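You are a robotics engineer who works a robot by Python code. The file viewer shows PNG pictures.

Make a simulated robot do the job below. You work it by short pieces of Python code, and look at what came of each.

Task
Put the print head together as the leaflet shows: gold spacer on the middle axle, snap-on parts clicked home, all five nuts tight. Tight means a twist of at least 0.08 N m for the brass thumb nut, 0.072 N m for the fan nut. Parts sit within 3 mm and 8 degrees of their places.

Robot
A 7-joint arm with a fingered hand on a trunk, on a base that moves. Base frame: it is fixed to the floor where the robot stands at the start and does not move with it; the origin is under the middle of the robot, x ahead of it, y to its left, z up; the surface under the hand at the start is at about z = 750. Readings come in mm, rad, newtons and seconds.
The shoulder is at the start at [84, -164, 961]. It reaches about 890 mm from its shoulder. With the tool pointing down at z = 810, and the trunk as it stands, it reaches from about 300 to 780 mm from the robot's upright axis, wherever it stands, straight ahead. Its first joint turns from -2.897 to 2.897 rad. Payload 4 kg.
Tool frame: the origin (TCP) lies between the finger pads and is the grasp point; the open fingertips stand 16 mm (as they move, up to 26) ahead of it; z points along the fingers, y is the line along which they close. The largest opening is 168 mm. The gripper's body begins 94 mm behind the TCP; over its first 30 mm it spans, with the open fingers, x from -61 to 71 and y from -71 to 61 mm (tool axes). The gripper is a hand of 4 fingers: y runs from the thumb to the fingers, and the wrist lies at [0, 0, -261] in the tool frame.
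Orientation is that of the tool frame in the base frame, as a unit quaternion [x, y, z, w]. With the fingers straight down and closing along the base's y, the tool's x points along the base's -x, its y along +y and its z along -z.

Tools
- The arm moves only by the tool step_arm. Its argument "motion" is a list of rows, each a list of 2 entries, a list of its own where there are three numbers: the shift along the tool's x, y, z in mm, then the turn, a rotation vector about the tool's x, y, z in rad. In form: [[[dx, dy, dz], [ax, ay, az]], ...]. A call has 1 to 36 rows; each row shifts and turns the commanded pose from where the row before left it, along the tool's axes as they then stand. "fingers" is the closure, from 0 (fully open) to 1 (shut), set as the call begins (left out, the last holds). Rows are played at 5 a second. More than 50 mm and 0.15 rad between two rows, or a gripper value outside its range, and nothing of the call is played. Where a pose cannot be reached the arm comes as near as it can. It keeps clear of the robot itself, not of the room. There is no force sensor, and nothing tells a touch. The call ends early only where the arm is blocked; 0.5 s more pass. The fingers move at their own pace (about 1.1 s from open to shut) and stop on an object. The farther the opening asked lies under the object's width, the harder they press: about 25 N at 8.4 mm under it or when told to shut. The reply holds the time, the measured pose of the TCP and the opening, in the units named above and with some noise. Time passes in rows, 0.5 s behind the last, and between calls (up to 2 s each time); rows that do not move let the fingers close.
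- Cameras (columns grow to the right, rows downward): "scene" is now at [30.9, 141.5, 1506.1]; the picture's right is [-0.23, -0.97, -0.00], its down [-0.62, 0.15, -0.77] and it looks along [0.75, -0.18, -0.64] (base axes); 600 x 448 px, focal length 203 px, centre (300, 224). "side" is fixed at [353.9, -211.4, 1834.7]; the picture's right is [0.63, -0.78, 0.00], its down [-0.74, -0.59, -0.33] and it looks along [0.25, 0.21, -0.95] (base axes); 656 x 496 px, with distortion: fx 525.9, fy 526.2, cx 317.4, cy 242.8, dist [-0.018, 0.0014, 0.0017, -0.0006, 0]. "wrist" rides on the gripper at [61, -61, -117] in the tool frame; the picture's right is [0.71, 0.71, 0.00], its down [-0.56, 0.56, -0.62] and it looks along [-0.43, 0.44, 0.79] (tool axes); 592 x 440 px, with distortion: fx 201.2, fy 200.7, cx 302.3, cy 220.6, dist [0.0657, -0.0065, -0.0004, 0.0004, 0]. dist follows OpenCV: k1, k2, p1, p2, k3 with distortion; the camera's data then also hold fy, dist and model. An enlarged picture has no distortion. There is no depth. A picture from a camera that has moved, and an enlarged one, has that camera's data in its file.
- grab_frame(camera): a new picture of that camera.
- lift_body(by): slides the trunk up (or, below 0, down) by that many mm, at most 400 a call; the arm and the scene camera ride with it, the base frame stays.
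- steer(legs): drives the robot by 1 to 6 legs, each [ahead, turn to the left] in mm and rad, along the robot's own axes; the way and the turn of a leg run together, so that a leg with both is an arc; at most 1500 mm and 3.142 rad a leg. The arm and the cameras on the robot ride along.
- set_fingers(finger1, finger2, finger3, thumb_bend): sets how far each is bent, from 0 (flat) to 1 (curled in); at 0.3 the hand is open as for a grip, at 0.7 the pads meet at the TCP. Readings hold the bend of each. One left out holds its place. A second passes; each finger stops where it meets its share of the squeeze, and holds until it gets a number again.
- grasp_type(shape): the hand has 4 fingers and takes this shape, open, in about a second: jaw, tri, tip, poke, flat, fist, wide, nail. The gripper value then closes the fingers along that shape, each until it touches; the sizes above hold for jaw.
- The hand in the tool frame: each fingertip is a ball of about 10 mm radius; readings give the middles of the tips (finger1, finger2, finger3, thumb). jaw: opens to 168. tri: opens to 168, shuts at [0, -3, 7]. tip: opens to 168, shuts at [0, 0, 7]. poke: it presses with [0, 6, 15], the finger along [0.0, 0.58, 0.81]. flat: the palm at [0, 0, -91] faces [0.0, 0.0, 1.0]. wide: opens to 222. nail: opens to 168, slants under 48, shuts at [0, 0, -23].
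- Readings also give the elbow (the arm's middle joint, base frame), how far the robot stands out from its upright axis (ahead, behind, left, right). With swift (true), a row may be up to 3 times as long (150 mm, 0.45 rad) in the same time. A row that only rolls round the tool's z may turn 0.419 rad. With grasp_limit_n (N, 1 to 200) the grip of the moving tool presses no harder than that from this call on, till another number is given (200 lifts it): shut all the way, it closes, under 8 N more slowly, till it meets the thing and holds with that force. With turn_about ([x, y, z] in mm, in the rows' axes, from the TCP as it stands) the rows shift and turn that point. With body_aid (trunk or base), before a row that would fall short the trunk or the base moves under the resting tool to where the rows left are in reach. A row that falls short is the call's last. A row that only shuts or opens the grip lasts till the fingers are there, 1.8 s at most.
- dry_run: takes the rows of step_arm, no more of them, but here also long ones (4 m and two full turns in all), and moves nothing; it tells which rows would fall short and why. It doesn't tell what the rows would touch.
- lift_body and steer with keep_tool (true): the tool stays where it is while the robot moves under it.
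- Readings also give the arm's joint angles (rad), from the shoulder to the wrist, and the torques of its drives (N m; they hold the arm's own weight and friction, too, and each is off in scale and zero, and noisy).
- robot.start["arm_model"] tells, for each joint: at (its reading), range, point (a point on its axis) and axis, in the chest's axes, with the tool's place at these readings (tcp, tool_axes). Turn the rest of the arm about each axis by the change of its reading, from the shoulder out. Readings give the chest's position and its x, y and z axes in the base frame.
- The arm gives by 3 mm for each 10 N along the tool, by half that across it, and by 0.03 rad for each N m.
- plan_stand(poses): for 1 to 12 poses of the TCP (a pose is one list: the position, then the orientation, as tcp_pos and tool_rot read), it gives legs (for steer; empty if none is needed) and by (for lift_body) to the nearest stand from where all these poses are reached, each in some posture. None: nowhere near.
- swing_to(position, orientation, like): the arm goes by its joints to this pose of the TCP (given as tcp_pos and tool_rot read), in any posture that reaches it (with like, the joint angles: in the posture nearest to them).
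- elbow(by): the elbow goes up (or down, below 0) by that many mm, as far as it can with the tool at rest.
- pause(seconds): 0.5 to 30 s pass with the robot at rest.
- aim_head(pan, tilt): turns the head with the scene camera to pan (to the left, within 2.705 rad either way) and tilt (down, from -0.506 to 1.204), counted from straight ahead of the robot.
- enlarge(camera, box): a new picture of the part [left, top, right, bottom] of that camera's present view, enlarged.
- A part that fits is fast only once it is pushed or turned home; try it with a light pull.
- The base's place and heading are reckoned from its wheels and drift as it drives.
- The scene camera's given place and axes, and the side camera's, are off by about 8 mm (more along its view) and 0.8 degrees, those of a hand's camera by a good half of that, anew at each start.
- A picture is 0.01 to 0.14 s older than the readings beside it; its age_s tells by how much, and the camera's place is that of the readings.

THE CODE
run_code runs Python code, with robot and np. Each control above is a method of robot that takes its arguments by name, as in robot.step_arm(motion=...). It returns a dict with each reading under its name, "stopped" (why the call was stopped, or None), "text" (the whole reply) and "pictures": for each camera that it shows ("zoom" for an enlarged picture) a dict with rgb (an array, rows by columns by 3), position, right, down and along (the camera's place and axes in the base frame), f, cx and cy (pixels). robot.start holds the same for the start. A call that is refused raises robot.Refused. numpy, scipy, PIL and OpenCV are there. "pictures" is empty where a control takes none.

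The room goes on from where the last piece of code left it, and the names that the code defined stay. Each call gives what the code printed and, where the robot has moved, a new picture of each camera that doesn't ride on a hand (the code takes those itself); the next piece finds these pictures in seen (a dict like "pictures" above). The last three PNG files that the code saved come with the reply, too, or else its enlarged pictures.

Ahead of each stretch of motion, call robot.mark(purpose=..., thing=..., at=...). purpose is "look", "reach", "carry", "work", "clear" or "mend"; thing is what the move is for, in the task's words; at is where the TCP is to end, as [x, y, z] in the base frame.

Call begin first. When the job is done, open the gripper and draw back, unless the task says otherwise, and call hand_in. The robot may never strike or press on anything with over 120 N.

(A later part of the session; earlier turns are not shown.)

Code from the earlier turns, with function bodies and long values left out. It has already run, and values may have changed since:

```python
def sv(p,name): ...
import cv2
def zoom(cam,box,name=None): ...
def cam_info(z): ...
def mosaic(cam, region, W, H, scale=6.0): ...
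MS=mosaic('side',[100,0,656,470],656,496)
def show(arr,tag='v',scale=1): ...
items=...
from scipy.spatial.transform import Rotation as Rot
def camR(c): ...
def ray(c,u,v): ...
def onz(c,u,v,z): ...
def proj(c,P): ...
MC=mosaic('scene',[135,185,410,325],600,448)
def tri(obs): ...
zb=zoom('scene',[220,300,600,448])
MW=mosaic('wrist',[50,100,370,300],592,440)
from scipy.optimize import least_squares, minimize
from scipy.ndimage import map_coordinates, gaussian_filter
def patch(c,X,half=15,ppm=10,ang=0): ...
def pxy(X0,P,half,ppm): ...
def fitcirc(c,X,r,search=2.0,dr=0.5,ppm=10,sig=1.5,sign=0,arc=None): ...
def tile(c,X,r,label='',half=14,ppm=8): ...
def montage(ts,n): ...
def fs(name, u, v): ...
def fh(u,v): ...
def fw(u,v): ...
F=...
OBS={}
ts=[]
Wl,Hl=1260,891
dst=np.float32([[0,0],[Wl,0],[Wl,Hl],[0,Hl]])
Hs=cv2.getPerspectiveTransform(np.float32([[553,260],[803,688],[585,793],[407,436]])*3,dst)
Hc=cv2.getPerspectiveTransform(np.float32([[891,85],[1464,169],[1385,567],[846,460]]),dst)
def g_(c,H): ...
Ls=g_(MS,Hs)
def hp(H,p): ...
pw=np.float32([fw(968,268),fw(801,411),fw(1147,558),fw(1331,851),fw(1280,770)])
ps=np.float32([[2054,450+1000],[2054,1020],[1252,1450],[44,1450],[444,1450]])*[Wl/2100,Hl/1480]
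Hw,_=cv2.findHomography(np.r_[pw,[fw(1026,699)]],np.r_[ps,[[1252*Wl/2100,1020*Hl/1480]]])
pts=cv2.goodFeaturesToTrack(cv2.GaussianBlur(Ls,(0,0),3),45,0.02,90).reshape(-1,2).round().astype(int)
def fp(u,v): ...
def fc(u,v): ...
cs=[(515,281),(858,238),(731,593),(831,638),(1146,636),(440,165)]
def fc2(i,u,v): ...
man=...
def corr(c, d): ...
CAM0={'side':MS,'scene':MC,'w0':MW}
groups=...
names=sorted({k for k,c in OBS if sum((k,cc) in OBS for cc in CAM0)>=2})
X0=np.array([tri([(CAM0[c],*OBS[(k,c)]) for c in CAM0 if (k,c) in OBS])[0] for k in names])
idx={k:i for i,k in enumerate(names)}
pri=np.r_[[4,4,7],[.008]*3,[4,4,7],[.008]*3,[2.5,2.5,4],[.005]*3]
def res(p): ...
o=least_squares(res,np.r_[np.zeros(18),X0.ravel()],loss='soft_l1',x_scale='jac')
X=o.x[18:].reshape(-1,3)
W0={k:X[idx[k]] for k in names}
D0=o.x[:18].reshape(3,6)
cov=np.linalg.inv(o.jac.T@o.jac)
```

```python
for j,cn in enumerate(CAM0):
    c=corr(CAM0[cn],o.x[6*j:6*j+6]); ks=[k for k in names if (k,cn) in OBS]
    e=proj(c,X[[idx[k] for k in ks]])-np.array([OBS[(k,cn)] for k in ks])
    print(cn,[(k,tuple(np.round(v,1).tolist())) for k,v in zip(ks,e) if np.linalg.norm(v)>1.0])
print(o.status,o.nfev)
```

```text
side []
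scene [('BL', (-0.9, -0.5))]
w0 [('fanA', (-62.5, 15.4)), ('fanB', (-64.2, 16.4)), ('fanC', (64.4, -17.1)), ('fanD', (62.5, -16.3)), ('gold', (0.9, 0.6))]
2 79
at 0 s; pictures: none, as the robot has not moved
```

```python
a,b,c_,d=[OBS[(k,'w0')] for k in ('fanA','fanB','fanC','fanD')]
OBS[('fanA','w0')]=d; OBS[('fanB','w0')]=c_; OBS[('fanC','w0')]=b; OBS[('fanD','w0')]=a
o=least_squares(res,o.x,loss='soft_l1',x_scale='jac')
print(o.cost,len(o.fun)-len(o.x)); print(o.x[:18].reshape(3,6)*[1,1,1,57.3,57.3,57.3])
X=o.x[18:].reshape(-1,3); W0={k:X[idx[k]] for k in names}
D0=o.x[:18].reshape(3,6)
MSc=corr(MS,D0[0]); MCc=corr(MC,D0[1]); MWc=corr(MW,D0[2])
for k in names:
    if k[0]!='L': print(k,W0[k])
print('table corners',tri([(MSc,25*3,201*3),(MCc,44,651)]), tri([(MSc,433*3,3*3),(MCc,*fc2(5,1181,690))]))
def dist(a,b): return np.linalg.norm((W0[a]-W0[b])[:2])
for a,b in [('fanA','fanC'),('fanB','fanD'),('gA','gC'),('hotA','hotB'),('stAb','stBb'),('axLb','axRb'),('pegL','pegR'),('hotH','hotT'),('TL','TR')]: print(a,b,dist(a,b))
print('plate yaw',np.degrees(np.arctan2(*(W0['pegL']-W0['pegR'])[[1,0]]))-90,np.degrees(np.arctan2(*(W0['axLb']-W0['axRb'])[[1,0]]))-90)
# side-elevation views: vertical plane through the part, facing the camera
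def elev(c,X,half=18,zlo=-25,zhi=25,ppm=10):
    d=np.array(X[:2])-c['position'][:2]; d/=np.linalg.norm(d); rgt=np.array([d[1],-d[0],0])
    a,b=np.meshgrid((np.arange(int(2*half*ppm))+.5)/ppm-half, zhi-(np.arange(int((zhi-zlo)*ppm))+.5)/ppm)
    P=np.array(X)+a.reshape(-1,1)*rgt+b.reshape(-1,1)*[0,0,1]
    uv=proj(c,P).astype(np.float32)-.5
    return cv2.remap(c['rgb'],uv[:,0].reshape(a.shape),uv[:,1].reshape(a.shape),cv2.INTER_CUBIC)
def draw3(c,curves,box,scale=6,col=(0,255,255)):
    x0,y0,x1,y1=[int(v) for v in box]; x0=max(x0,0); y0=max(y0,0)
    im=cv2.resize(np.asarray(c['rgb']).astype(np.uint8)[y0:y1,x0:x1],None,fx=scale,fy=scale,interpolation=cv2.INTER_CUBIC).copy()
    for cv_ in curves:
        uv=(np.atleast_2d(proj(c,cv_))-[x0,y0])*scale-.5
        for p in uv: cv2.circle(im,(int(round(p[0])),int(round(p[1]))),1,col,-1)
    return im
def circ(X,r,n=36): t=np.linspace(0,2*np.pi,n,endpoint=False); return np.array(X)+np.c_[r*np.cos(t),r*np.sin(t),0*t]
def around(c,X,curves,h=40,scale=6):
    u,v=proj(c,X); return draw3(c,curves,[u-h,v-h,u+h,v+h],scale)
ts=[]
for k,r,h in [('brass2',10,10.5),('fannut1',9,10.5),('spacer2',5.8,8.5),('gold',5.8,8.5),('wheel3',11.5,10.5)]:
    P=W0[k]
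    for c,hh,s in ((MWc,45,4),(MCc,22.5,8)): ts.append(around(c,P-[0,0,h/2],[circ(P,r),circ(P-[0,0,h],r)],hh,s))
show(montage(ts,4),'h')
```

```text
12.582907602860754 159
[[-2.5  -1.78  7.35  0.14  0.11  0.11]
 [ 0.81 -0.39 -4.7   0.26  0.63 -1.24]
 [-0.87 -0.4  -0.71  0.49  0.21  0.21]]
BL [681.82  92.69 744.53]
BR [ 495.29 -289.57  744.26]
TL [ 817.61   25.57 1008.29]
TR [ 631.99 -355.77 1007.81]
axLb [730.31 355.58 765.38]
axMb [680.   321.12 765.39]
axRb [708.09 267.05 765.41]
brass1 [723.12 527.2  750.2 ]
brass2 [530.26  15.99 750.21]
c1a [523.94 128.5  755.92]
c1b [523.1  118.43 755.92]
c1c [513.17 119.34 755.98]
c1d [513.89 129.56 755.97]
fanA [486.75  45.03 749.87]
fanB [473.3   15.57 749.87]
fanC [443.83  29.17 749.86]
fanD [457.33  58.57 749.87]
fannut1 [ 483.29 -376.47  750.1 ]
gA [969.21 386.75 748.08]
gB [979.93 356.05 748.1 ]
gC [949.49 345.11 748.09]
gD [938.48 375.61 748.07]
gold [476.38 -94.13 747.98]
hotA [ 417.34 -205.05  751.54]
hotB [ 451.82 -235.35  751.54]
hotH [ 428.97 -260.18  751.52]
hotT [ 446.21 -259.05  751.46]
other [ 698.09 -550.86  749.7 ]
pegG [640.96 394.88 770.75]
pegL [693.14 388.09 770.75]
pegO [608.41 272.77 770.62]
pegR [659.75 254.5  770.78]
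pinr [947.2   37.94 775.1 ]
pinrh [946.99  37.87 752.06]
probe [565.48 188.47 780.92]
spacer1 [811.79 238.59 748.04]
spacer2 [578.86  50.24 748.06]
stAb [645.55 346.53 765.43]
stBb [606.24 323.01 765.42]
wheel1 [834.66 428.86 750.32]
wheel2 [699.2  140.05 750.32]
wheel3 [511.93 -50.54 750.29]
table corners (array([631.98, 658.47, 735.57]), array([0.52, 0.52])) (array([1184.78,  460.51,  738.03]), array([1.61, 1.61]))
fanA fanC 45.76016928163377
fanB fanD 45.86641801259904
gA gC 46.072811112608065
hotA hotB 45.90343151811674
stAb stBb 45.80264576756482
axLb axRb 91.27679408988911
pegL pegR 137.70345803627134
hotH hotT 17.26932827602771
TL TR 424.1188805817246
plate yaw -14.032794077023865 -14.088486789761305
at 0 s; pictures: h_15.png
```

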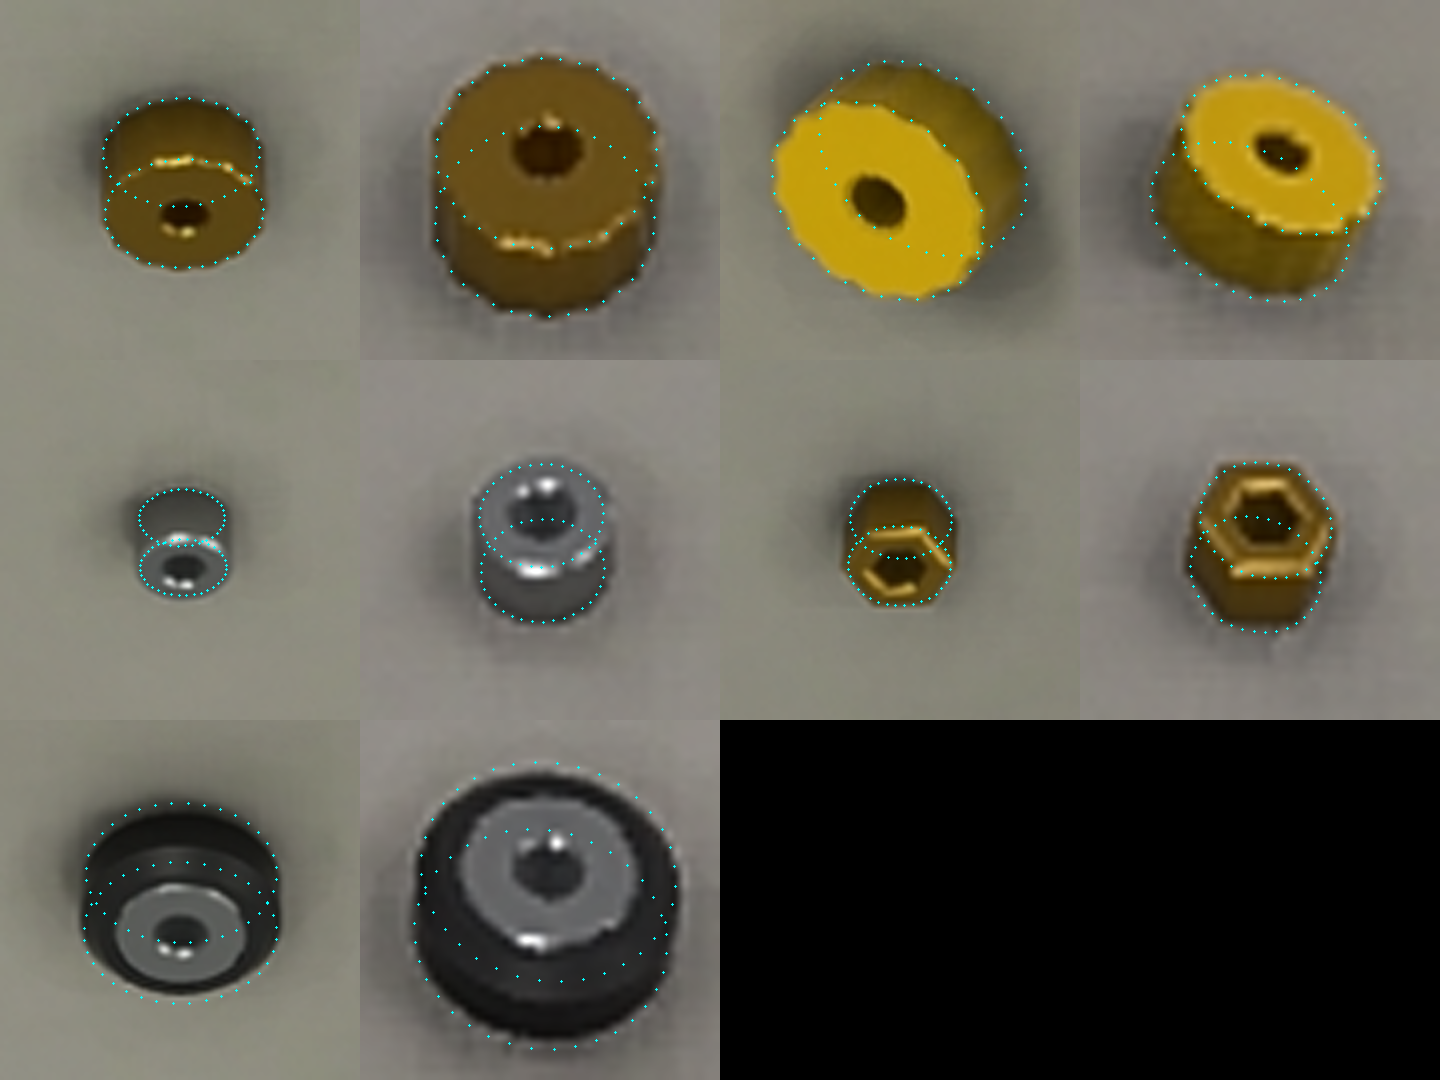

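```python
known=[('fanA','fanC',45.255),('fanB','fanD',45.255),('hotA','hotB',45.255),('stAb','stBb',45.255),('axLb','axRb',90),('pegL','pegR',136)]
def res2(p):
    X=p[18:].reshape(-1,3)
    return np.r_[res(p),[(np.linalg.norm(X[idx[a]]-X[idx[b]])-d)/0.15 for a,b,d in known],(X[idx['brass2'],2]-760)/2]
o=least_squares(res2,o.x,loss='soft_l1',x_scale='jac')
print(o.cost); print(o.x[:18].reshape(3,6)*[1,1,1,57.3,57.3,57.3])
X=o.x[18:].reshape(-1,3); W0={k:X[idx[k]] for k in names}
D0=o.x[:18].reshape(3,6)
MSc=corr(MS,D0[0]); MCc=corr(MC,D0[1]); MWc=corr(MW,D0[2])
for k in names:
    if k[0]!='L': print(k,W0[k],end='; ')
ZT=W0['brass2'][2]-10.2
t1=onz(MCc,44,651,ZT); t2=onz(MCc,1617,841,ZT); t3=onz(MCc,*fc2(5,1181,690),ZT)
print('\n',ZT,t1,t2,t3)
ev=(t1-t2)[:2]; ev/=np.linalg.norm(ev); eu=np.array([ev[1],-ev[0]]); TA=np.arctan2(eu[1],eu[0]); print(np.degrees(TA))
def UV(P): return np.array([eu@np.array(P)[:2],ev@np.array(P)[:2]])
def XY(u,v): return u*eu+v*ev
print('table',UV(t1),UV(t2),UV(t3))
print('legL foot',UV(onz(MCc,425,995,0)))
z=zoom('wrist',[330,0,592,260]); show(z['rgb'],'wb',2); zwb=corr(z,D0[2])
z=zoom('wrist',[200,0,360,130]); show(z['rgb'],'wl',2); zwl=corr(z,D0[2])
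z=zoom('scene',[330,300,430,390]); show(z['rgb'],'sl',2); zsl=corr(z,D0[1])
```

```text
14.271500989966704
[[-3.16  0.86 11.49  0.13  0.11  0.11]
 [ 4.49 -1.84 -1.27  0.27  0.65 -1.24]
 [-0.11  2.2  -2.48  0.47  0.19  0.19]]
BL [676.33  88.41 753.35]; BR [ 492.12 -289.    753.09]; TL [ 810.44   22.18 1013.75]; TR [ 627.11 -354.34 1013.36]; axLb [724.22 347.92 773.92]; axMb [674.57 313.95 773.9 ]; axRb [702.32 260.6  773.91]; brass1 [717.14 517.35 758.95]; brass2 [526.68  12.7  758.96]; c1a [520.46 123.81 764.54]; c1b [519.63 113.87 764.54]; c1c [509.83 114.77 764.6 ]; c1d [510.54 124.86 764.59]; fanA [483.76  41.41 758.54]; fanB [470.45  12.33 758.54]; fanC [441.33  25.74 758.54]; fanD [454.69  54.76 758.55]; fannut1 [ 480.26 -374.81  758.87]; gA [960.05 378.63 756.91]; gB [970.64 348.32 756.92]; gC [940.59 337.53 756.91]; gD [929.72 367.64 756.89]; gold [473.47 -96.01 756.75]; hotA [ 415.17 -205.56  760.22]; hotB [ 449.19 -235.45  760.24]; hotH [ 426.64 -259.98  760.2 ]; hotT [ 443.66 -258.87  760.16]; other [ 692.28 -547.    758.66]; pegG [636.03 386.79 779.18]; pegL [687.57 380.1  779.16]; pegO [603.89 266.24 779.04]; pegR [654.57 248.17 779.21]; pinr [938.28  34.29 783.66]; pinrh [938.06  34.21 760.92]; probe [561.49 183.03 789.21]; spacer1 [804.66 232.42 756.82]; spacer2 [574.68  46.52 756.84]; stAb [640.56 339.05 773.94]; stBb [601.73 315.82 773.95]; wheel1 [827.26 420.26 759.04]; wheel2 [693.51 135.17 759.05]; wheel3 [508.58 -52.97 759.02]; 
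 748.7585044925071 [624.12 644.63 748.76] [ 278.01 -338.9   748.76] [1172.05  452.29  748.76]
-19.3873792145445
table [374.75 815.26] [ 374.75 -227.4 ] [955.45 815.71]
legL foot [424.56 778.77]
at 0 s; pictures: wb_16.png, wl_17.png, sl_18.png
```

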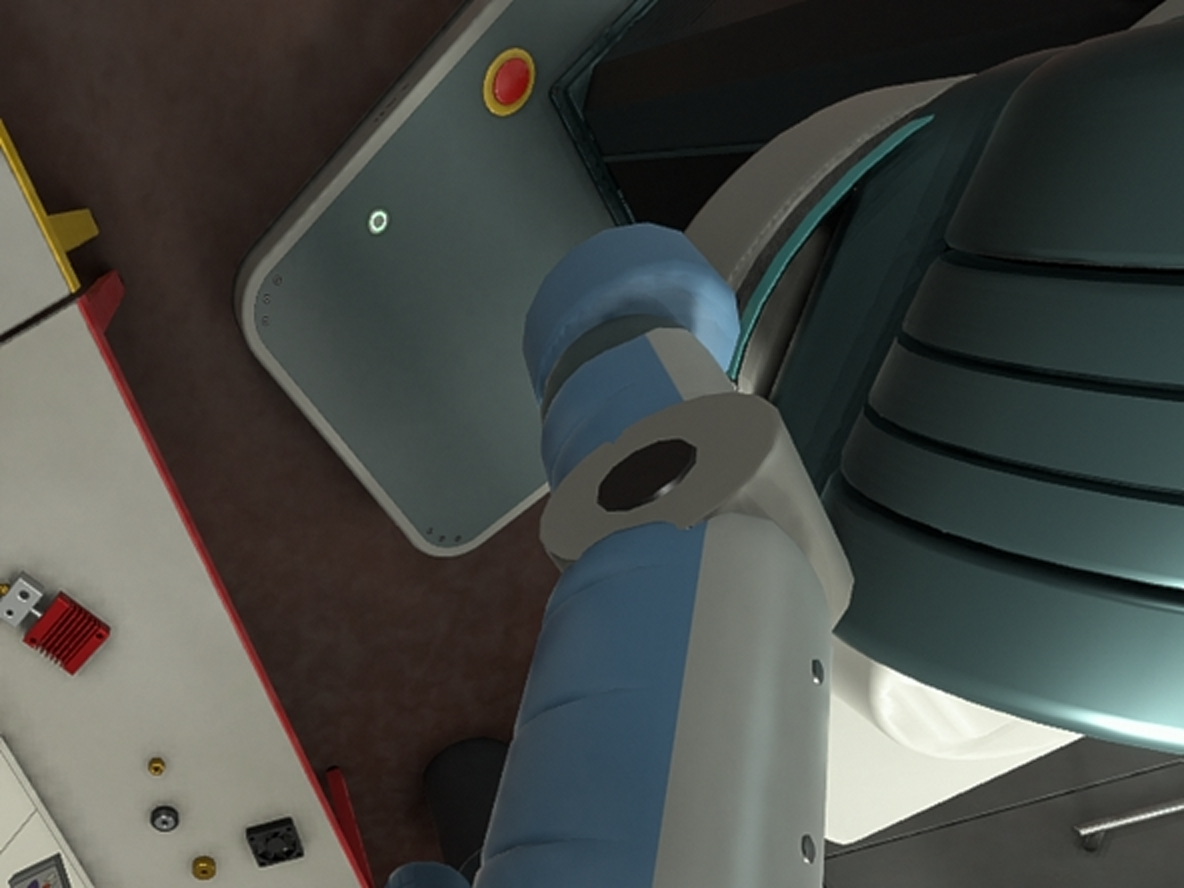

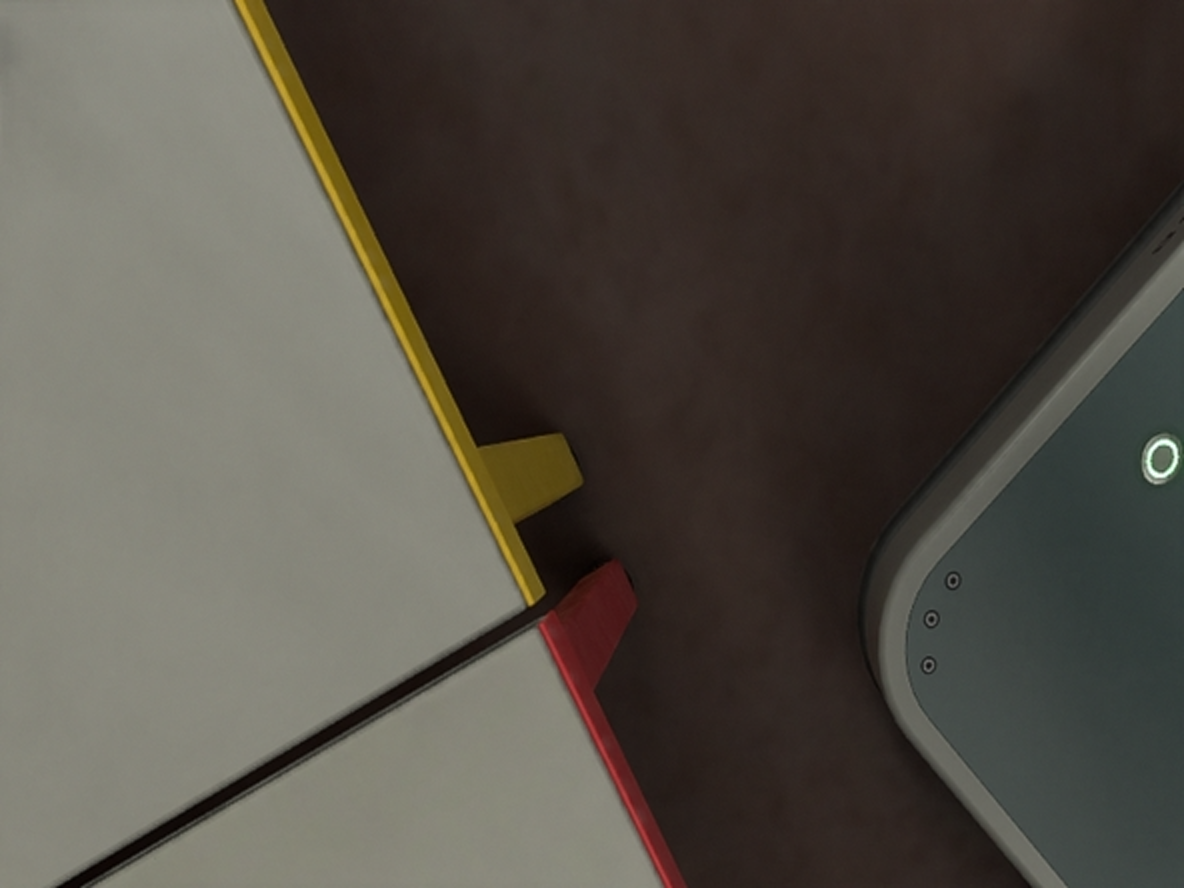

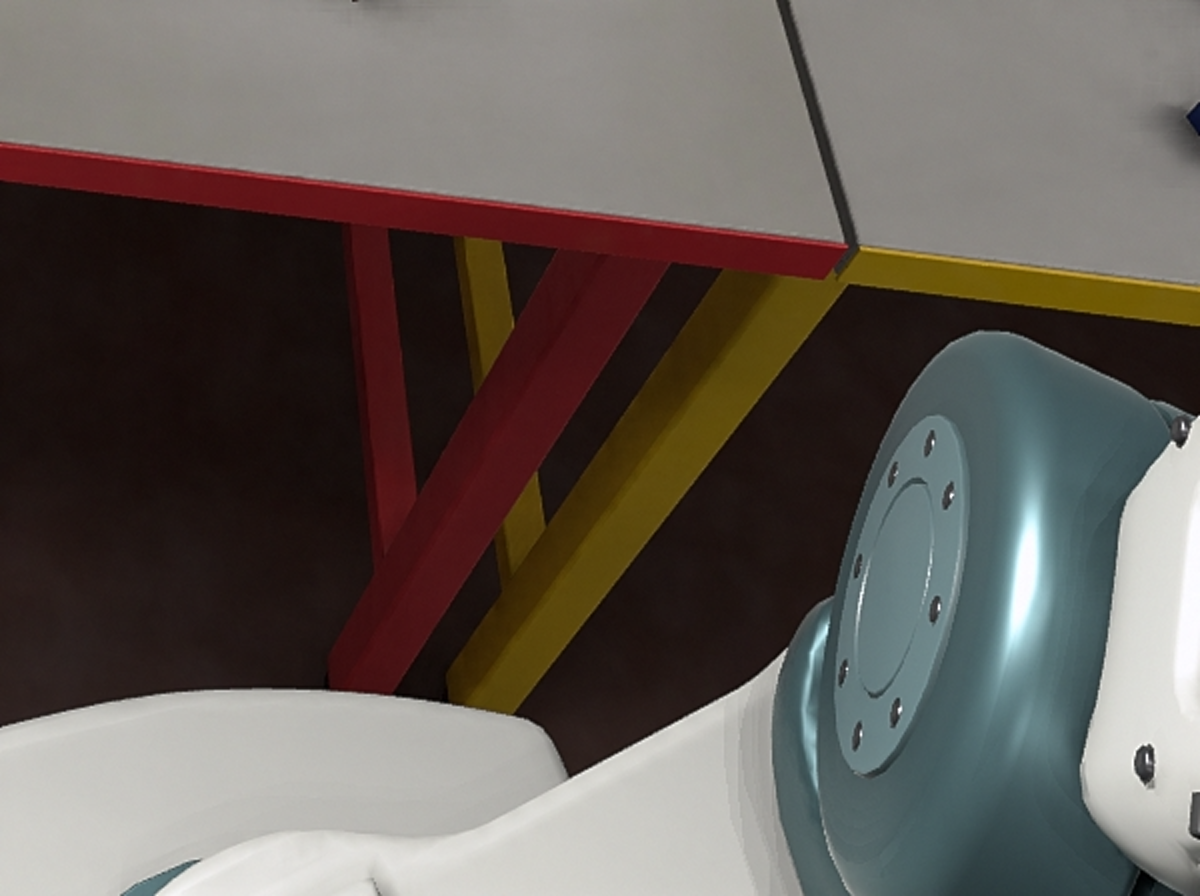

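```python
zs=corr(zoom('side',[100,370,230,496]),D0[0]); show(zs['rgb'],'ch',1.5)
zs0=corr(zoom('side',[0,330,330,496]),D0[0]); zbc=corr(zb,D0[1])
print('chest L corner',tri([(zs0,275/2,486/2),(zbc,133/2,762/2),(zwb,835/2,843/2)]))
print('chest R corner',tri([(zs0,752/2,950/2),(zbc,478/2,658/2)]))
print('base screw',tri([(zs0,737/2,489/2),(zwb,442/2,539/2)]))
for zz in (180,220): print('column',onz(zwb,552/2,88/2,zz),onz(zwb,590/2,100/2,zz),onz(zwb,630/2,215/2,zz))
print('legR',UV(onz(zwl,615/2,560/2,10)),UV(onz(zwl,637/2,600/2,10)))
# wall: texture agreement between side and scene / wrist is weak, so use the room's corner line and the left skirting
zsw=corr(zoom('side',[180,0,400,120]),D0[0]); show(zsw['rgb'],'wall',1.5)
zcw=corr(zoom('scene',[0,0,300,300]),D0[1]); show(zcw['rgb'],'wall',1.5)
```

```text
chest L corner (array([145.39, 187.53, 870.14]), array([1.29, 0.9 , 1.86]))
chest R corner (array([ 143.69, -104.05,  867.09]), array([5.36, 5.36]))
base screw (array([219.51, 177.  , 254.87]), array([0.16, 0.16]))
column [-128.65 -119.38  180.  ] [-152.35  -82.43  180.  ] [-139.31   42.25  180.  ]
column [-115.28 -127.96  220.  ] [-138.05  -92.47  220.  ] [-125.52   27.29  220.  ]
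legR [ 422.38 -207.87] [ 419.93 -181.74]
at 0 s; pictures: ch_19.png, wall_20.png, wall_21.png
```

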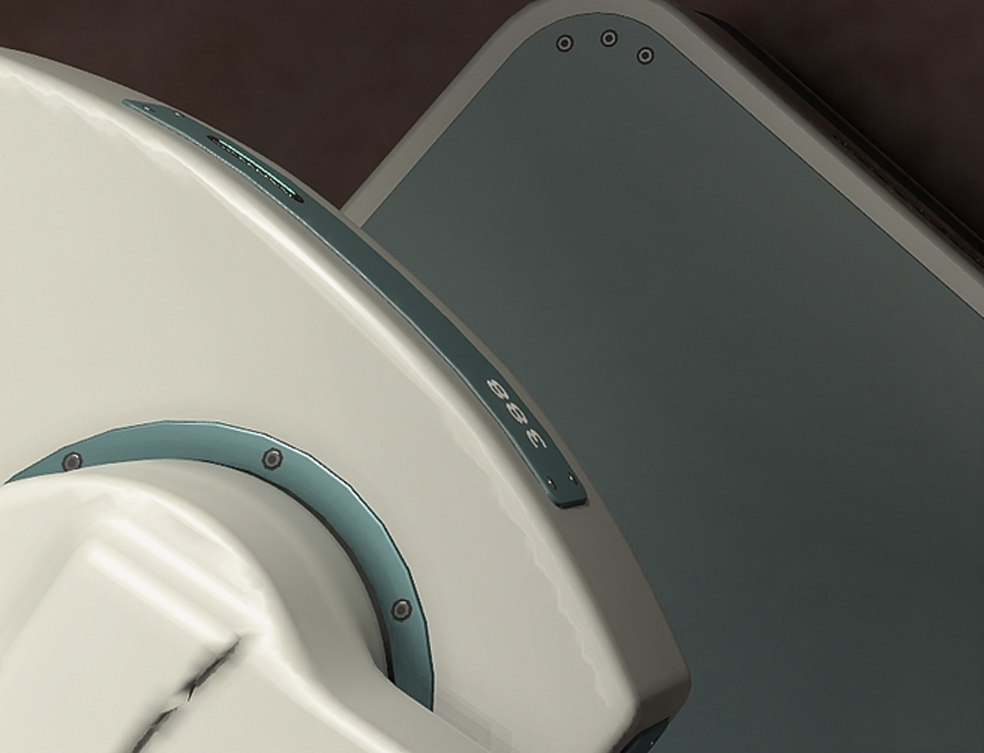

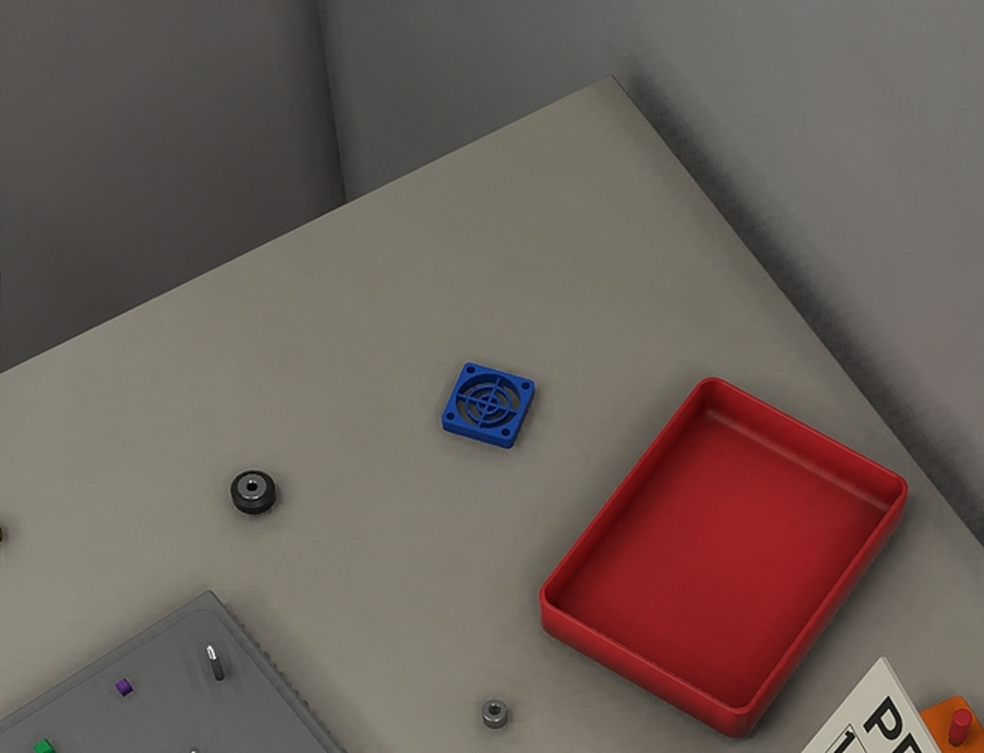

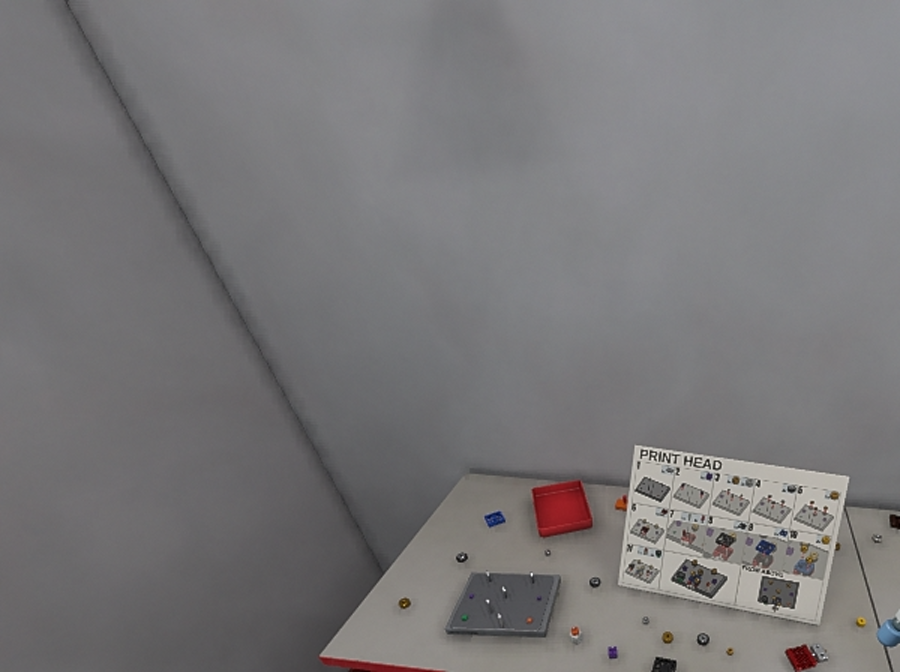

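```python
def hline(c,u,v):
    o_,d=ray(c,u,v); return o_[:2],d[:2]/np.linalg.norm(d[:2])
for ps,pc in [((346,200),(383,570)),((320,20),(68,2))]:
    (o1,d1),(o2,d2)=hline(zsw,ps[0]/1.5,ps[1]/1.5),hline(zcw,pc[0]/1.5,pc[1]/1.5)
    t=np.linalg.solve(np.c_[d1,-d2],o2-o1); print('corner',UV(o1+t[0]*d1))
Ptop=onz(zs,637/1.5,705/1.5,868); print(Ptop)
for zz in (760,780,800,820): print(zz,onz(zs,689/1.5,682/1.5,zz))
PART={k:W0[k].copy() for k in ['brass1','brass2','fannut1','gold','spacer1','spacer2','wheel1','wheel2','wheel3','pinr']}
PART['brass3']=onz(MSc,*OBS[('brass3','side')],W0['brass2'][2]); PART['fannut2']=onz(MSc,*OBS[('fannut2','side')],W0['fannut1'][2])
PART['clip1']=np.mean([W0[k] for k in('c1a','c1b','c1c','c1d')],0)
c2=[onz(MSc,*fs('clip2',*p),PART['clip1'][2]) for p in [(171,1142),(220,1173),(190,1221),(141,1190)]]
PART['clip2']=np.mean(c2,0); print('clip2 yaw',np.degrees(np.arctan2(*((c2[0]-c2[1])+(c2[3]-c2[2]))[[1,0]])))
print('clip1 yaw',np.degrees(np.arctan2(*((W0['c1a']-W0['c1b'])+(W0['c1d']-W0['c1c']))[[1,0]])))
PART['fan']=np.mean([W0['fan'+k] for k in 'ABCD'],0); PART['guard']=np.mean([W0['g'+k] for k in 'ABCD'],0)
PART['hot']=(W0['hotA']+W0['hotB'])/2; PART['probe']=W0['probe'].copy()
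PART['pinw']=onz(MSc,*fs('pinw',1178,1220),W0['pinrh'][2]); PART['blower']=onz(MSc,*fs('blower',520,1184),ZT+15)
for k,v in PART.items(): print(k,v,UV(v))
for k in ('TL','TR','BL','BR','axLb','axRb','axMb','stAb','stBb','pegL','pegR','pegG','pegO'): print(k,W0[k],UV(W0[k]))
show(MS['rgb'][800:1340,1680:2090],'bl',2.5)
```

```text
corner [ 968.32 1260.  ]
corner [ 968.42 1258.91]
[ 145.53 -103.72  868.  ]
760 [ 136.82 -100.16  760.  ]
780 [ 140.91 -102.17  780.  ]
800 [ 145.   -104.18  800.  ]
820 [ 149.08 -106.2   820.  ]
clip2 yaw 93.25823376641836
clip1 yaw 85.58987143407194
brass1 [717.14 517.35 758.95] [504.74 726.07]
brass2 [526.68  12.7  758.96] [492.6  186.81]
fannut1 [ 480.26 -374.81  758.87] [ 577.44 -194.13]
gold [473.47 -96.01 756.75] [478.49  66.6 ]
spacer1 [804.66 232.42 756.82] [681.88 486.36]
spacer2 [574.68  46.52 756.84] [526.65 234.65]
wheel1 [827.26 420.26 759.04] [640.84 671.04]
wheel2 [693.51 135.17 759.05] [609.31 357.72]
wheel3 [508.58 -52.97 759.02] [497.32 118.85]
pinr [938.28  34.29 783.66] [873.69 343.81]
brass3 [ 688.4  -433.39  758.96] [ 793.23 -180.3 ]
fannut2 [ 823.33 -343.3   758.87] [890.61 -50.53]
clip1 [515.12 119.33 764.57] [446.3  283.56]
clip2 [ 840.72 -255.01  764.57] [877.7   38.53]
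fan [462.56  33.56 758.54] [425.19 185.21]
guard [950.25 358.03 756.91] [777.52 653.17]
hot [ 432.18 -220.5   760.23] [480.87 -64.54]
probe [561.49 183.03 789.21] [468.89 359.04]
pinw [920.34  -5.7  760.92] [870.05 300.13]
blower [ 875.91 -120.8   763.76] [866.34 176.81]
TL [ 810.44   22.18 1013.75] [757.12 289.95]
TR [ 627.11 -354.34 1013.36] [ 709.17 -126.07]
BL [676.33  88.41 753.35] [608.63 307.91]
BR [ 492.12 -289.    753.09] [ 560.15 -109.25]
axLb [724.22 347.92 773.92] [567.66 568.6 ]
axRb [702.32 260.6  773.91] [575.99 478.96]
axMb [674.57 313.95 773.9 ] [532.1  520.08]
stAb [640.56 339.05 773.94] [491.69 532.46]
stBb [601.73 315.82 773.95] [462.77 497.66]
pegL [687.57 380.1  779.16] [522.4  586.78]
pegR [654.57 248.17 779.21] [535.07 451.39]
pegG [636.03 386.79 779.18] [471.57 575.99]
pegO [603.89 266.24 779.04] [481.26 451.61]
at 0 s; pictures: bl_22.png
```

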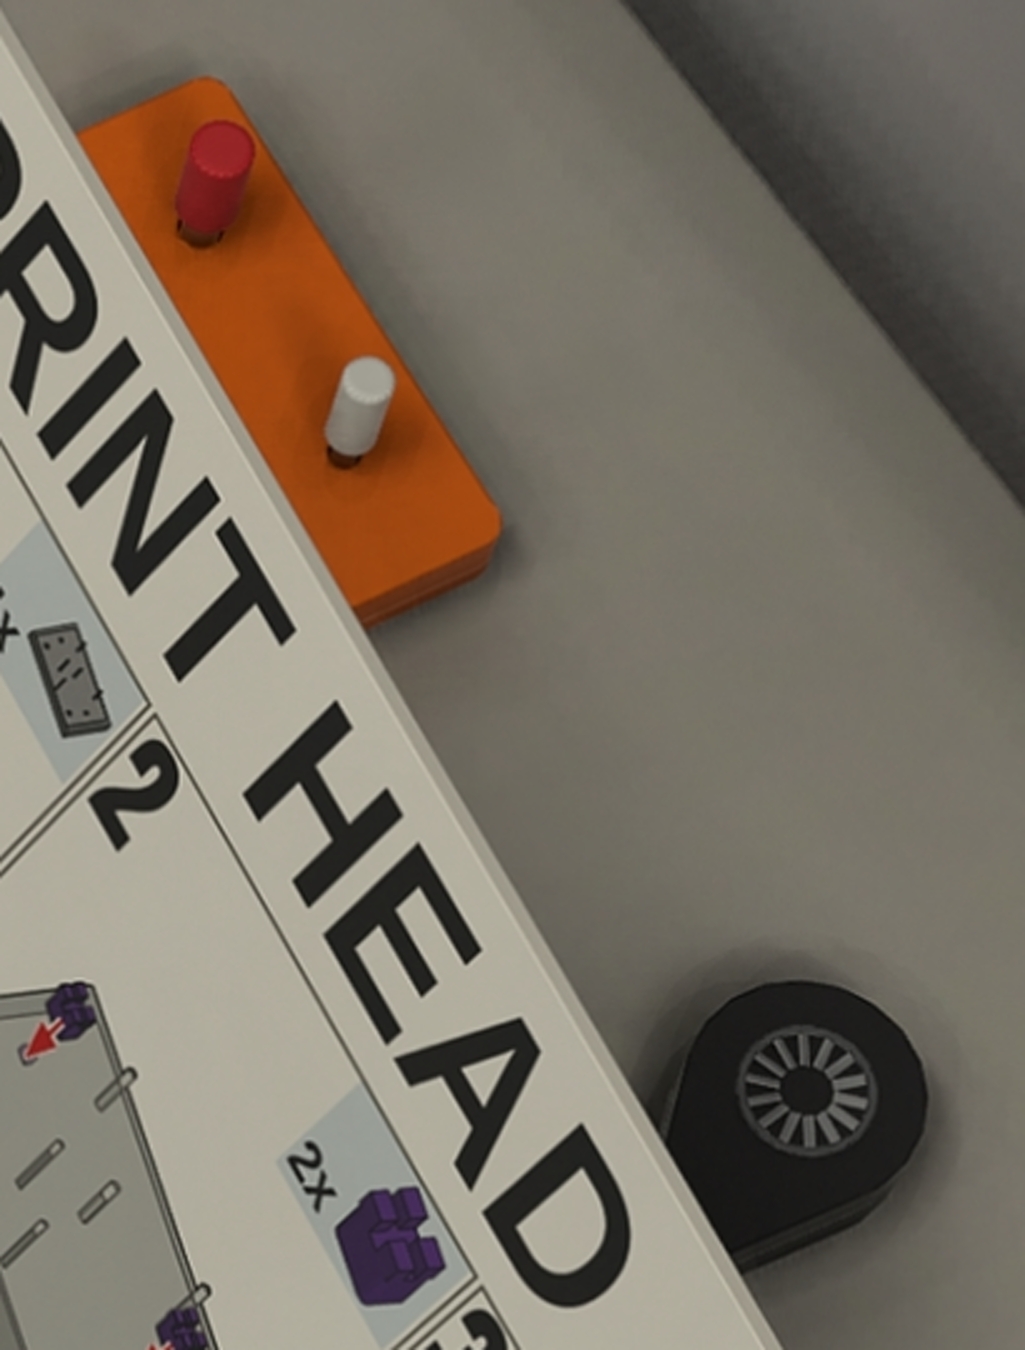

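```python
AM=robot.start['arm_model']; q0=np.array(AM['at']); JP=np.array(AM['point']); JA=np.array(AM['axis']); JA/=np.linalg.norm(JA,axis=1)[:,None]; JR=np.array(AM['range'])
Rt0=np.array(AM['tool_axes']).T
def fk(q):
    R=np.eye(3); t=np.zeros(3); fr=[]
    for i in range(7):
        Ri=Rot.from_rotvec(JA[i]*(q[i]-q0[i])).as_matrix()
        t=R@(JP[i]-Ri@JP[i])+t; R=R@Ri; fr.append((R.copy(),t.copy()))
    return R@np.array(AM['tcp'])+t, R@Rt0, fr
def jpts(q):
    p,R,fr=fk(q); return np.array([fr[i][0]@JP[i]+fr[i][1] for i in range(7)]+[p])
ch=np.array(robot.start['chest position'])
cur=[]
def cyl(c,ax,r,n=40):
    ax=np.array(ax,float); a=np.cross(ax,[0.3,0.5,0.8]); a/=np.linalg.norm(a); b=np.cross(ax,a); t=np.linspace(0,2*np.pi,n,endpoint=False)
    return c+r*(np.outer(np.cos(t),a)+np.outer(np.sin(t),b))
zA=corr(zoom('scene',[380,150,600,330]),D0[1])
cur+=[cyl(ch+JP[5]+JA[5]*s,JA[5],36) for s in (-80,0,35)]
cur+=[cyl(ch+JP[4]+JA[4]*s,JA[4],45) for s in (-50,0,50)]
cur+=[cyl(ch+JP[6]+JA[6]*s,JA[6],36) for s in (0,)]
show(draw3(zA,cur,[0,0,600,500],2.5),'arm')
print('cabinet',UV(onz(zs0,293/2,182/2,0)),UV(onz(zs0,0,345/2,0)))
w=robot.grab_frame(camera='wrist'); print({k:v for k,v in w.items() if k!='pictures'})
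```

```text
cabinet [-108.51  740.7 ] [-383.61  740.4 ]
{'stopped': None, 'text': 'taken', 'taken': ''}
at 0 s; pictures: arm_23.png
```

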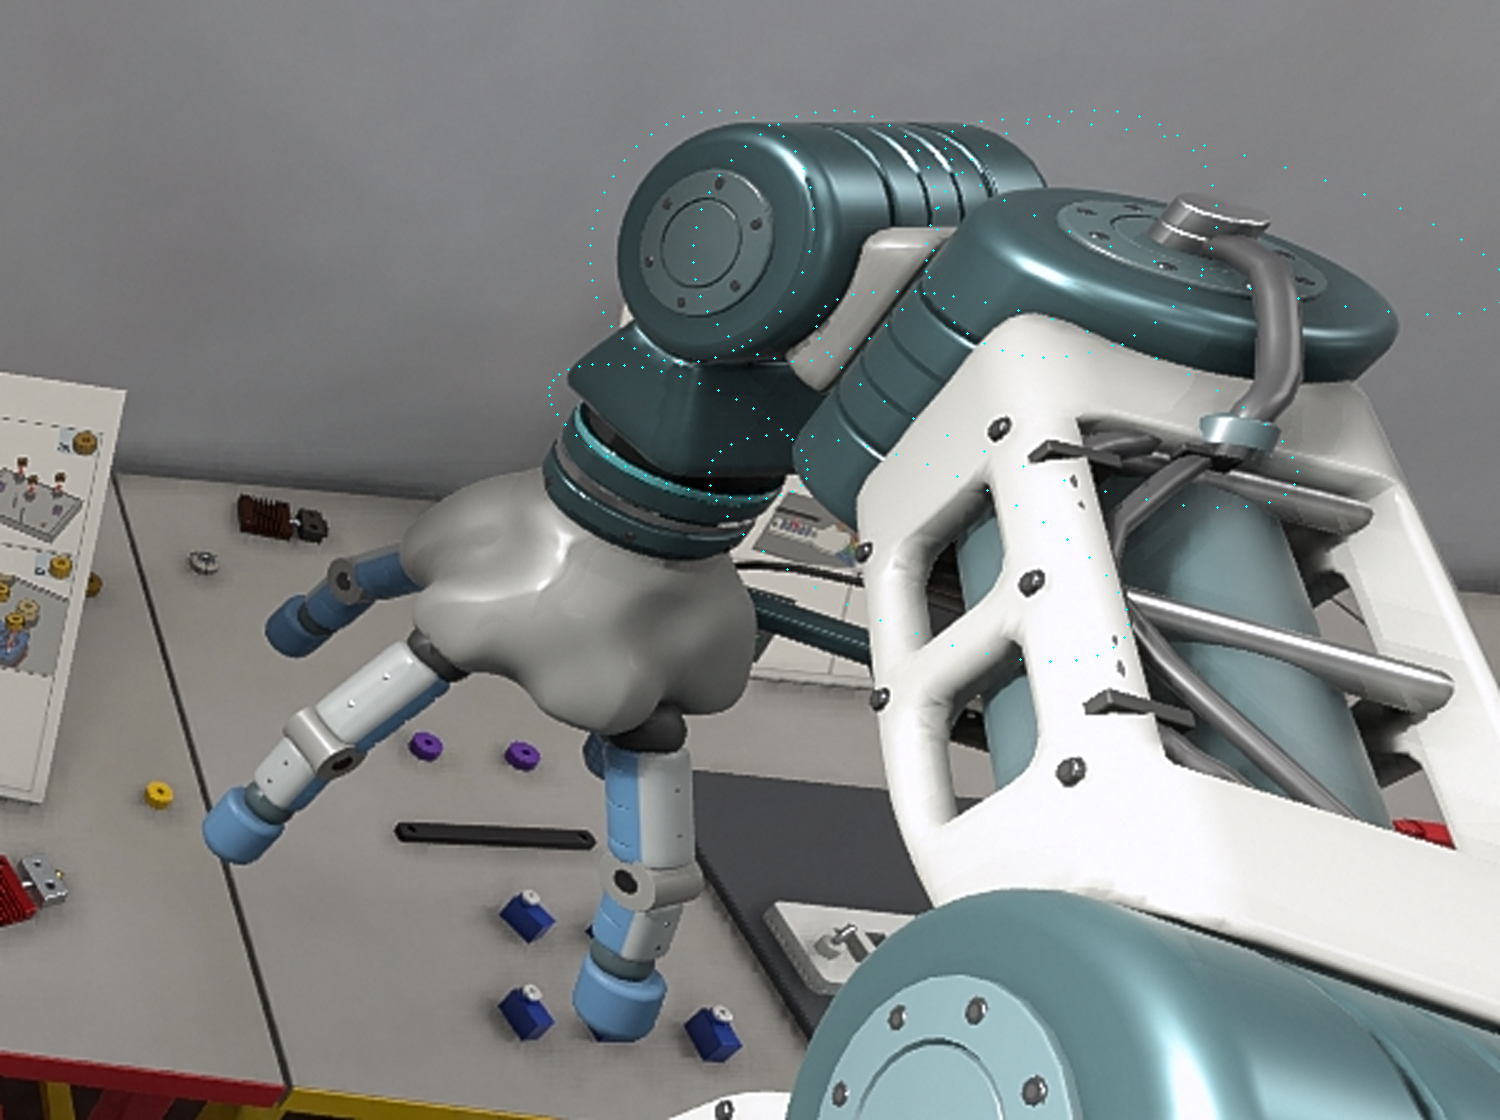

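```python
def arcs(p,legs):
    x,y,h=p
    for L_,a in legs:
        c=L_ if abs(a)<1e-6 else 2*L_/a*np.sin(a/2)
        x+=c*np.cos(h+a/2); y+=c*np.sin(h+a/2); h+=a
    return np.array([x,y,h])
goal=np.r_[XY(140,150),TA]; p0=np.array(robot.start['robot x, y, heading'])
s=least_squares(lambda p:(arcs(p0,[(p[0],p[2]),(p[1],TA-p0[2]-p[2])])-goal)[:2].tolist()+[1e-2*(p[0]-p[1])],[110,110,1.0])
legs=[[float(s.x[0]),float(s.x[2])],[float(s.x[1]),float(TA-p0[2]-s.x[2])]]; print(legs,arcs(p0,legs),goal)
ST={}
def upd(r,quiet=False):
    ST.update({k:v for k,v in r.items() if k!='pictures'})
    if r.get('stopped'): print('STOPPED:',r['stopped'])
    return r
robot.mark(purpose='reach',thing='purple clip',at=[515,119,850])
r=upd(robot.lift_body(by=60)); print(r['text'])
r=upd(robot.steer(legs=legs)); print(r['text'])
```

```text
[[110.54312403804732, 1.105502958461], [110.54312403804732, -1.4478765590875138]] [181.85  95.02  -0.34] [181.85  95.02  -0.34]
time_s: 1.2
tcp_pos: [269.7, -276.4, 1134.8]
tool_rot: [0.0, 1.0, 0.0, -0.001]
grip_width: 168.1
shape: jaw
bend: [0.3, 0.3, 0.3, 0.3]
fingertips: [[93.4, -0.5, 6.8], [0.2, 93.0, 6.9], [-92.4, 0.5, 7.4], [-0.6, -93.1, 6.8]]
joint angles: [1.426, -0.705, -0.37, 1.943, -0.553, 1.569, -1.74]
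joint torques: [-0.03, -0.46, -3.07, -6.07, -0.08, 0.08, 0.07]
elbow: [37.5, -123.9, 1360.4]
trunk travel left (down, up): [-585.0, 5.0]
robot x, y, heading: [-1.0, 1.5, 0.004]
stands out: [375.0, 255.0, 267.0, 381.0]
chest position: [0.9, 0.5, 1101.1]
chest axes: [[1.0, 0.0, 0.0002], [0.0, 1.0, 0.0002], [-0.0002, -0.0002, 1.0]]
head pan, tilt: [-0.232, 0.688]
time_s: 7.8
tcp_pos: [345.7, -255.8, 1133.7]
tool_rot: [0.162, 0.987, 0.0, 0.001]
grip_width: 168.1
shape: jaw
bend: [0.3, 0.3, 0.3, 0.3]
fingertips: [[93.4, -0.5, 6.8], [0.2, 93.0, 6.9], [-92.4, 0.5, 7.4], [-0.6, -93.1, 6.8]]
joint angles: [1.428, -0.709, -0.37, 1.941, -0.555, 1.571, -1.737]
joint torques: [-0.42, -0.17, -3.59, -6.04, 0.01, 0.08, 0.07]
elbow: [176.8, -39.7, 1357.4]
trunk travel left (down, up): [-585.0, 5.0]
robot x, y, heading: [182.4, 93.6, -0.328]
stands out: [375.0, 261.0, 267.0, 381.0]
chest position: [178.7, 91.2, 1101.3]
chest axes: [[0.9469, -0.3217, 0.0001], [0.3217, 0.9469, 0.0], [-0.0001, 0.0, 1.0]]
head pan, tilt: [-0.232, 0.688]
at 8 s; pictures: scene, side
```

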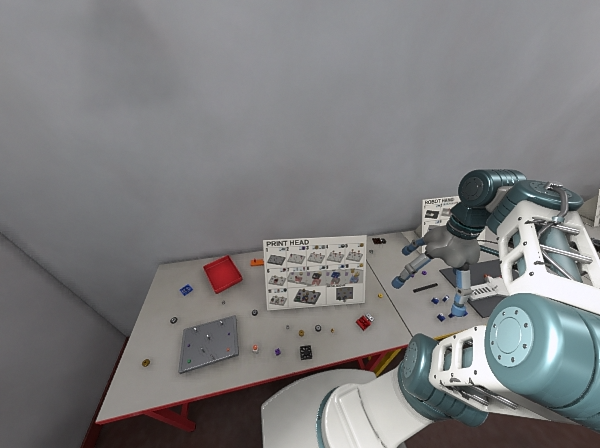

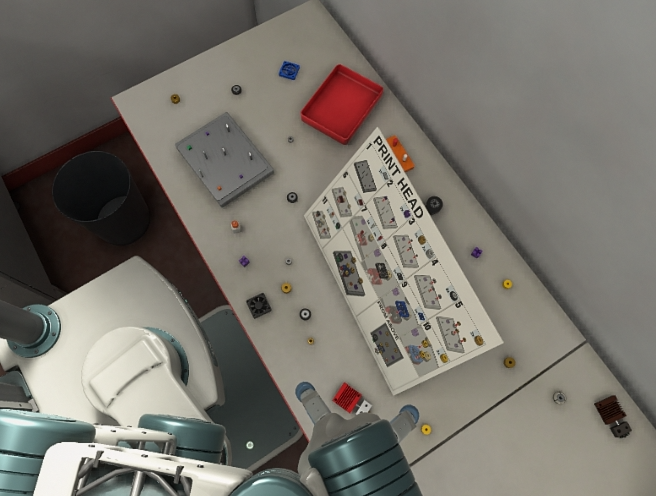

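```python
RAD={'brass':(2.85,1),'fannut':(2.3,1),'wheel':(7.75,-1),'spacer':(2.9,1),'fan':(2.28,1),'hotA':(2.35,1),'hotB':(2.35,1),'hotH':(3.3,1),'hotT':(2.25,1),'other':(2.8,1),'g':(2.28,1),'gold':(2.9,1)}
def radof(k):
    for key in sorted(RAD,key=len,reverse=True):
        if k.startswith(key): return RAD[key]
FE={k:W0[k].copy() for k in ['brass1','brass2','fannut1','wheel1','wheel2','wheel3','spacer1','spacer2','fanA','fanB','fanC','fanD','hotA','hotB','hotH','hotT','gA','gB','gC','gD','other']}
FE['brass3']=PART['brass3'].copy(); FE['fannut2']=PART['fannut2'].copy()
def gray(p): return cv2.cvtColor(p,cv2.COLOR_RGB2GRAY).astype(np.float32)
def tmatch(c,X,search=8,half=7,ppm=4,ref=None):
    ref=ref or MSc
    a=patch(ref,X,half,ppm).astype(np.float32); b=patch(c,X,half+search,ppm).astype(np.float32)
    m=cv2.matchTemplate(b,a,cv2.TM_CCOEFF_NORMED); _,mx,_,(i,j)=cv2.minMaxLoc(m)
    return np.array([X[0]-(j/ppm-search),X[1]-(i/ppm-search),X[2]]),mx
def inside(c,X,m=6):
    h,w=c['rgb'].shape[:2]
    q=(np.array(X)-c['position'])@camR(c)
    if q[2]<20 or np.hypot(q[0],q[1])/q[2]>1.9: return False
    u,v=proj(c,X); return m<u<w-m and m<v<h-m
def pnp(c,obs,prior=(5,.01),sig=1.0):
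    # obs: list of (X, unit ray in camera frame); returns correction d (camera frame)
    Xs=np.array([o_[0] for o_ in obs]); ds=np.array([o_[1] for o_ in obs])
    def f(d):
        cc=corr(c,d); q=(Xs-cc['position'])@camR(cc); n=np.linalg.norm(q,axis=1)[:,None]
        e=(q/n-ds)*n/np.sqrt(0.1**2+(n*0.0004*sig)**2)
        return np.r_[e.ravel(),d[:3]/prior[0],d[3:]/prior[1]]
    s=least_squares(f,np.zeros(6),loss='cauchy',f_scale=2.0,x_scale=[1,1,1,.003,.003,.003])
    cc=corr(c,s.x); q=(Xs-cc['position'])@camR(cc); n=np.linalg.norm(q,axis=1)[:,None]
    return s.x,np.linalg.norm((q/n-ds)*n,axis=1)
def cray(c,X):
    q=(np.array(X)-c['position'])@camR(c); return q/np.linalg.norm(q)
def scene_fix(names_=None,disp=True):
    c0=corr(robot.grab_frame(camera='scene')['pictures']['scene'],D0[1])
    ks=[k for k in (names_ or FE) if inside(c0,FE[k])]
    uv=proj(c0,np.array([FE[k] for k in ks])); zs_=[]; todo=list(range(len(ks))); obs=[]; ts=[]; used=[]
    while todo:
        i=min(todo,key=lambda j:uv[j,0]); near=[j for j in todo if uv[j,0]<uv[i,0]+80 and abs(uv[j,1]-uv[i,1])<30]
        cu,cv_=(uv[near].min(0)+uv[near].max(0))/2
        x0=int(np.clip(cu-50,0,500)); y0=int(np.clip(cv_-37,0,373))
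        z=corr(zoom('scene',[x0,y0,x0+100,y0+75]),D0[1])
        for j in near:
            todo.remove(j); k=ks[j]; X1,mx=tmatch(z,FE[k],search=12,half=7)
            if mx<0.6: continue
            r_,sg=radof(k); X2,r2,s=fitcirc(z,X1,r_,search=0.9,dr=0,sign=sg)
            obs.append((FE[k],cray(z,X2))); used.append(k); ts.append(tile(z,X2,r2,k,half=10,ppm=6))
    d,e=pnp(c0,obs,prior=(10,.015),sig=1.5)
    if disp: print({k:round(float(x),2) for k,x in zip(used,e)})
    return c0,corr(c0,d),obs,ts
c0,c1,obs,ts=scene_fix()
print(c1['position']-c0['position'],np.degrees(Rot.from_matrix(camR(c1)@camR(c0).T).as_rotvec()))
SC1=(c0,obs)
show(montage(ts,8),'sf')
```

```text
{'brass1': 0.13, 'wheel1': 0.15, 'spacer1': 0.27, 'gD': 0.07, 'wheel2': 0.13, 'gA': 0.19, 'gB': 0.08, 'gC': 0.08, 'brass2': 0.26, 'wheel3': 0.19, 'spacer2': 0.29, 'fanA': 0.32, 'fanB': 0.33, 'fanC': 3.56, 'hotA': 0.17, 'hotB': 0.09, 'fanD': 1.55, 'fannut1': 0.2, 'hotH': 0.18, 'hotT': 0.02}
[ 1.15 -3.53  0.58] [0.1  0.05 0.25]
at 8 s; pictures: sf_24.png
```

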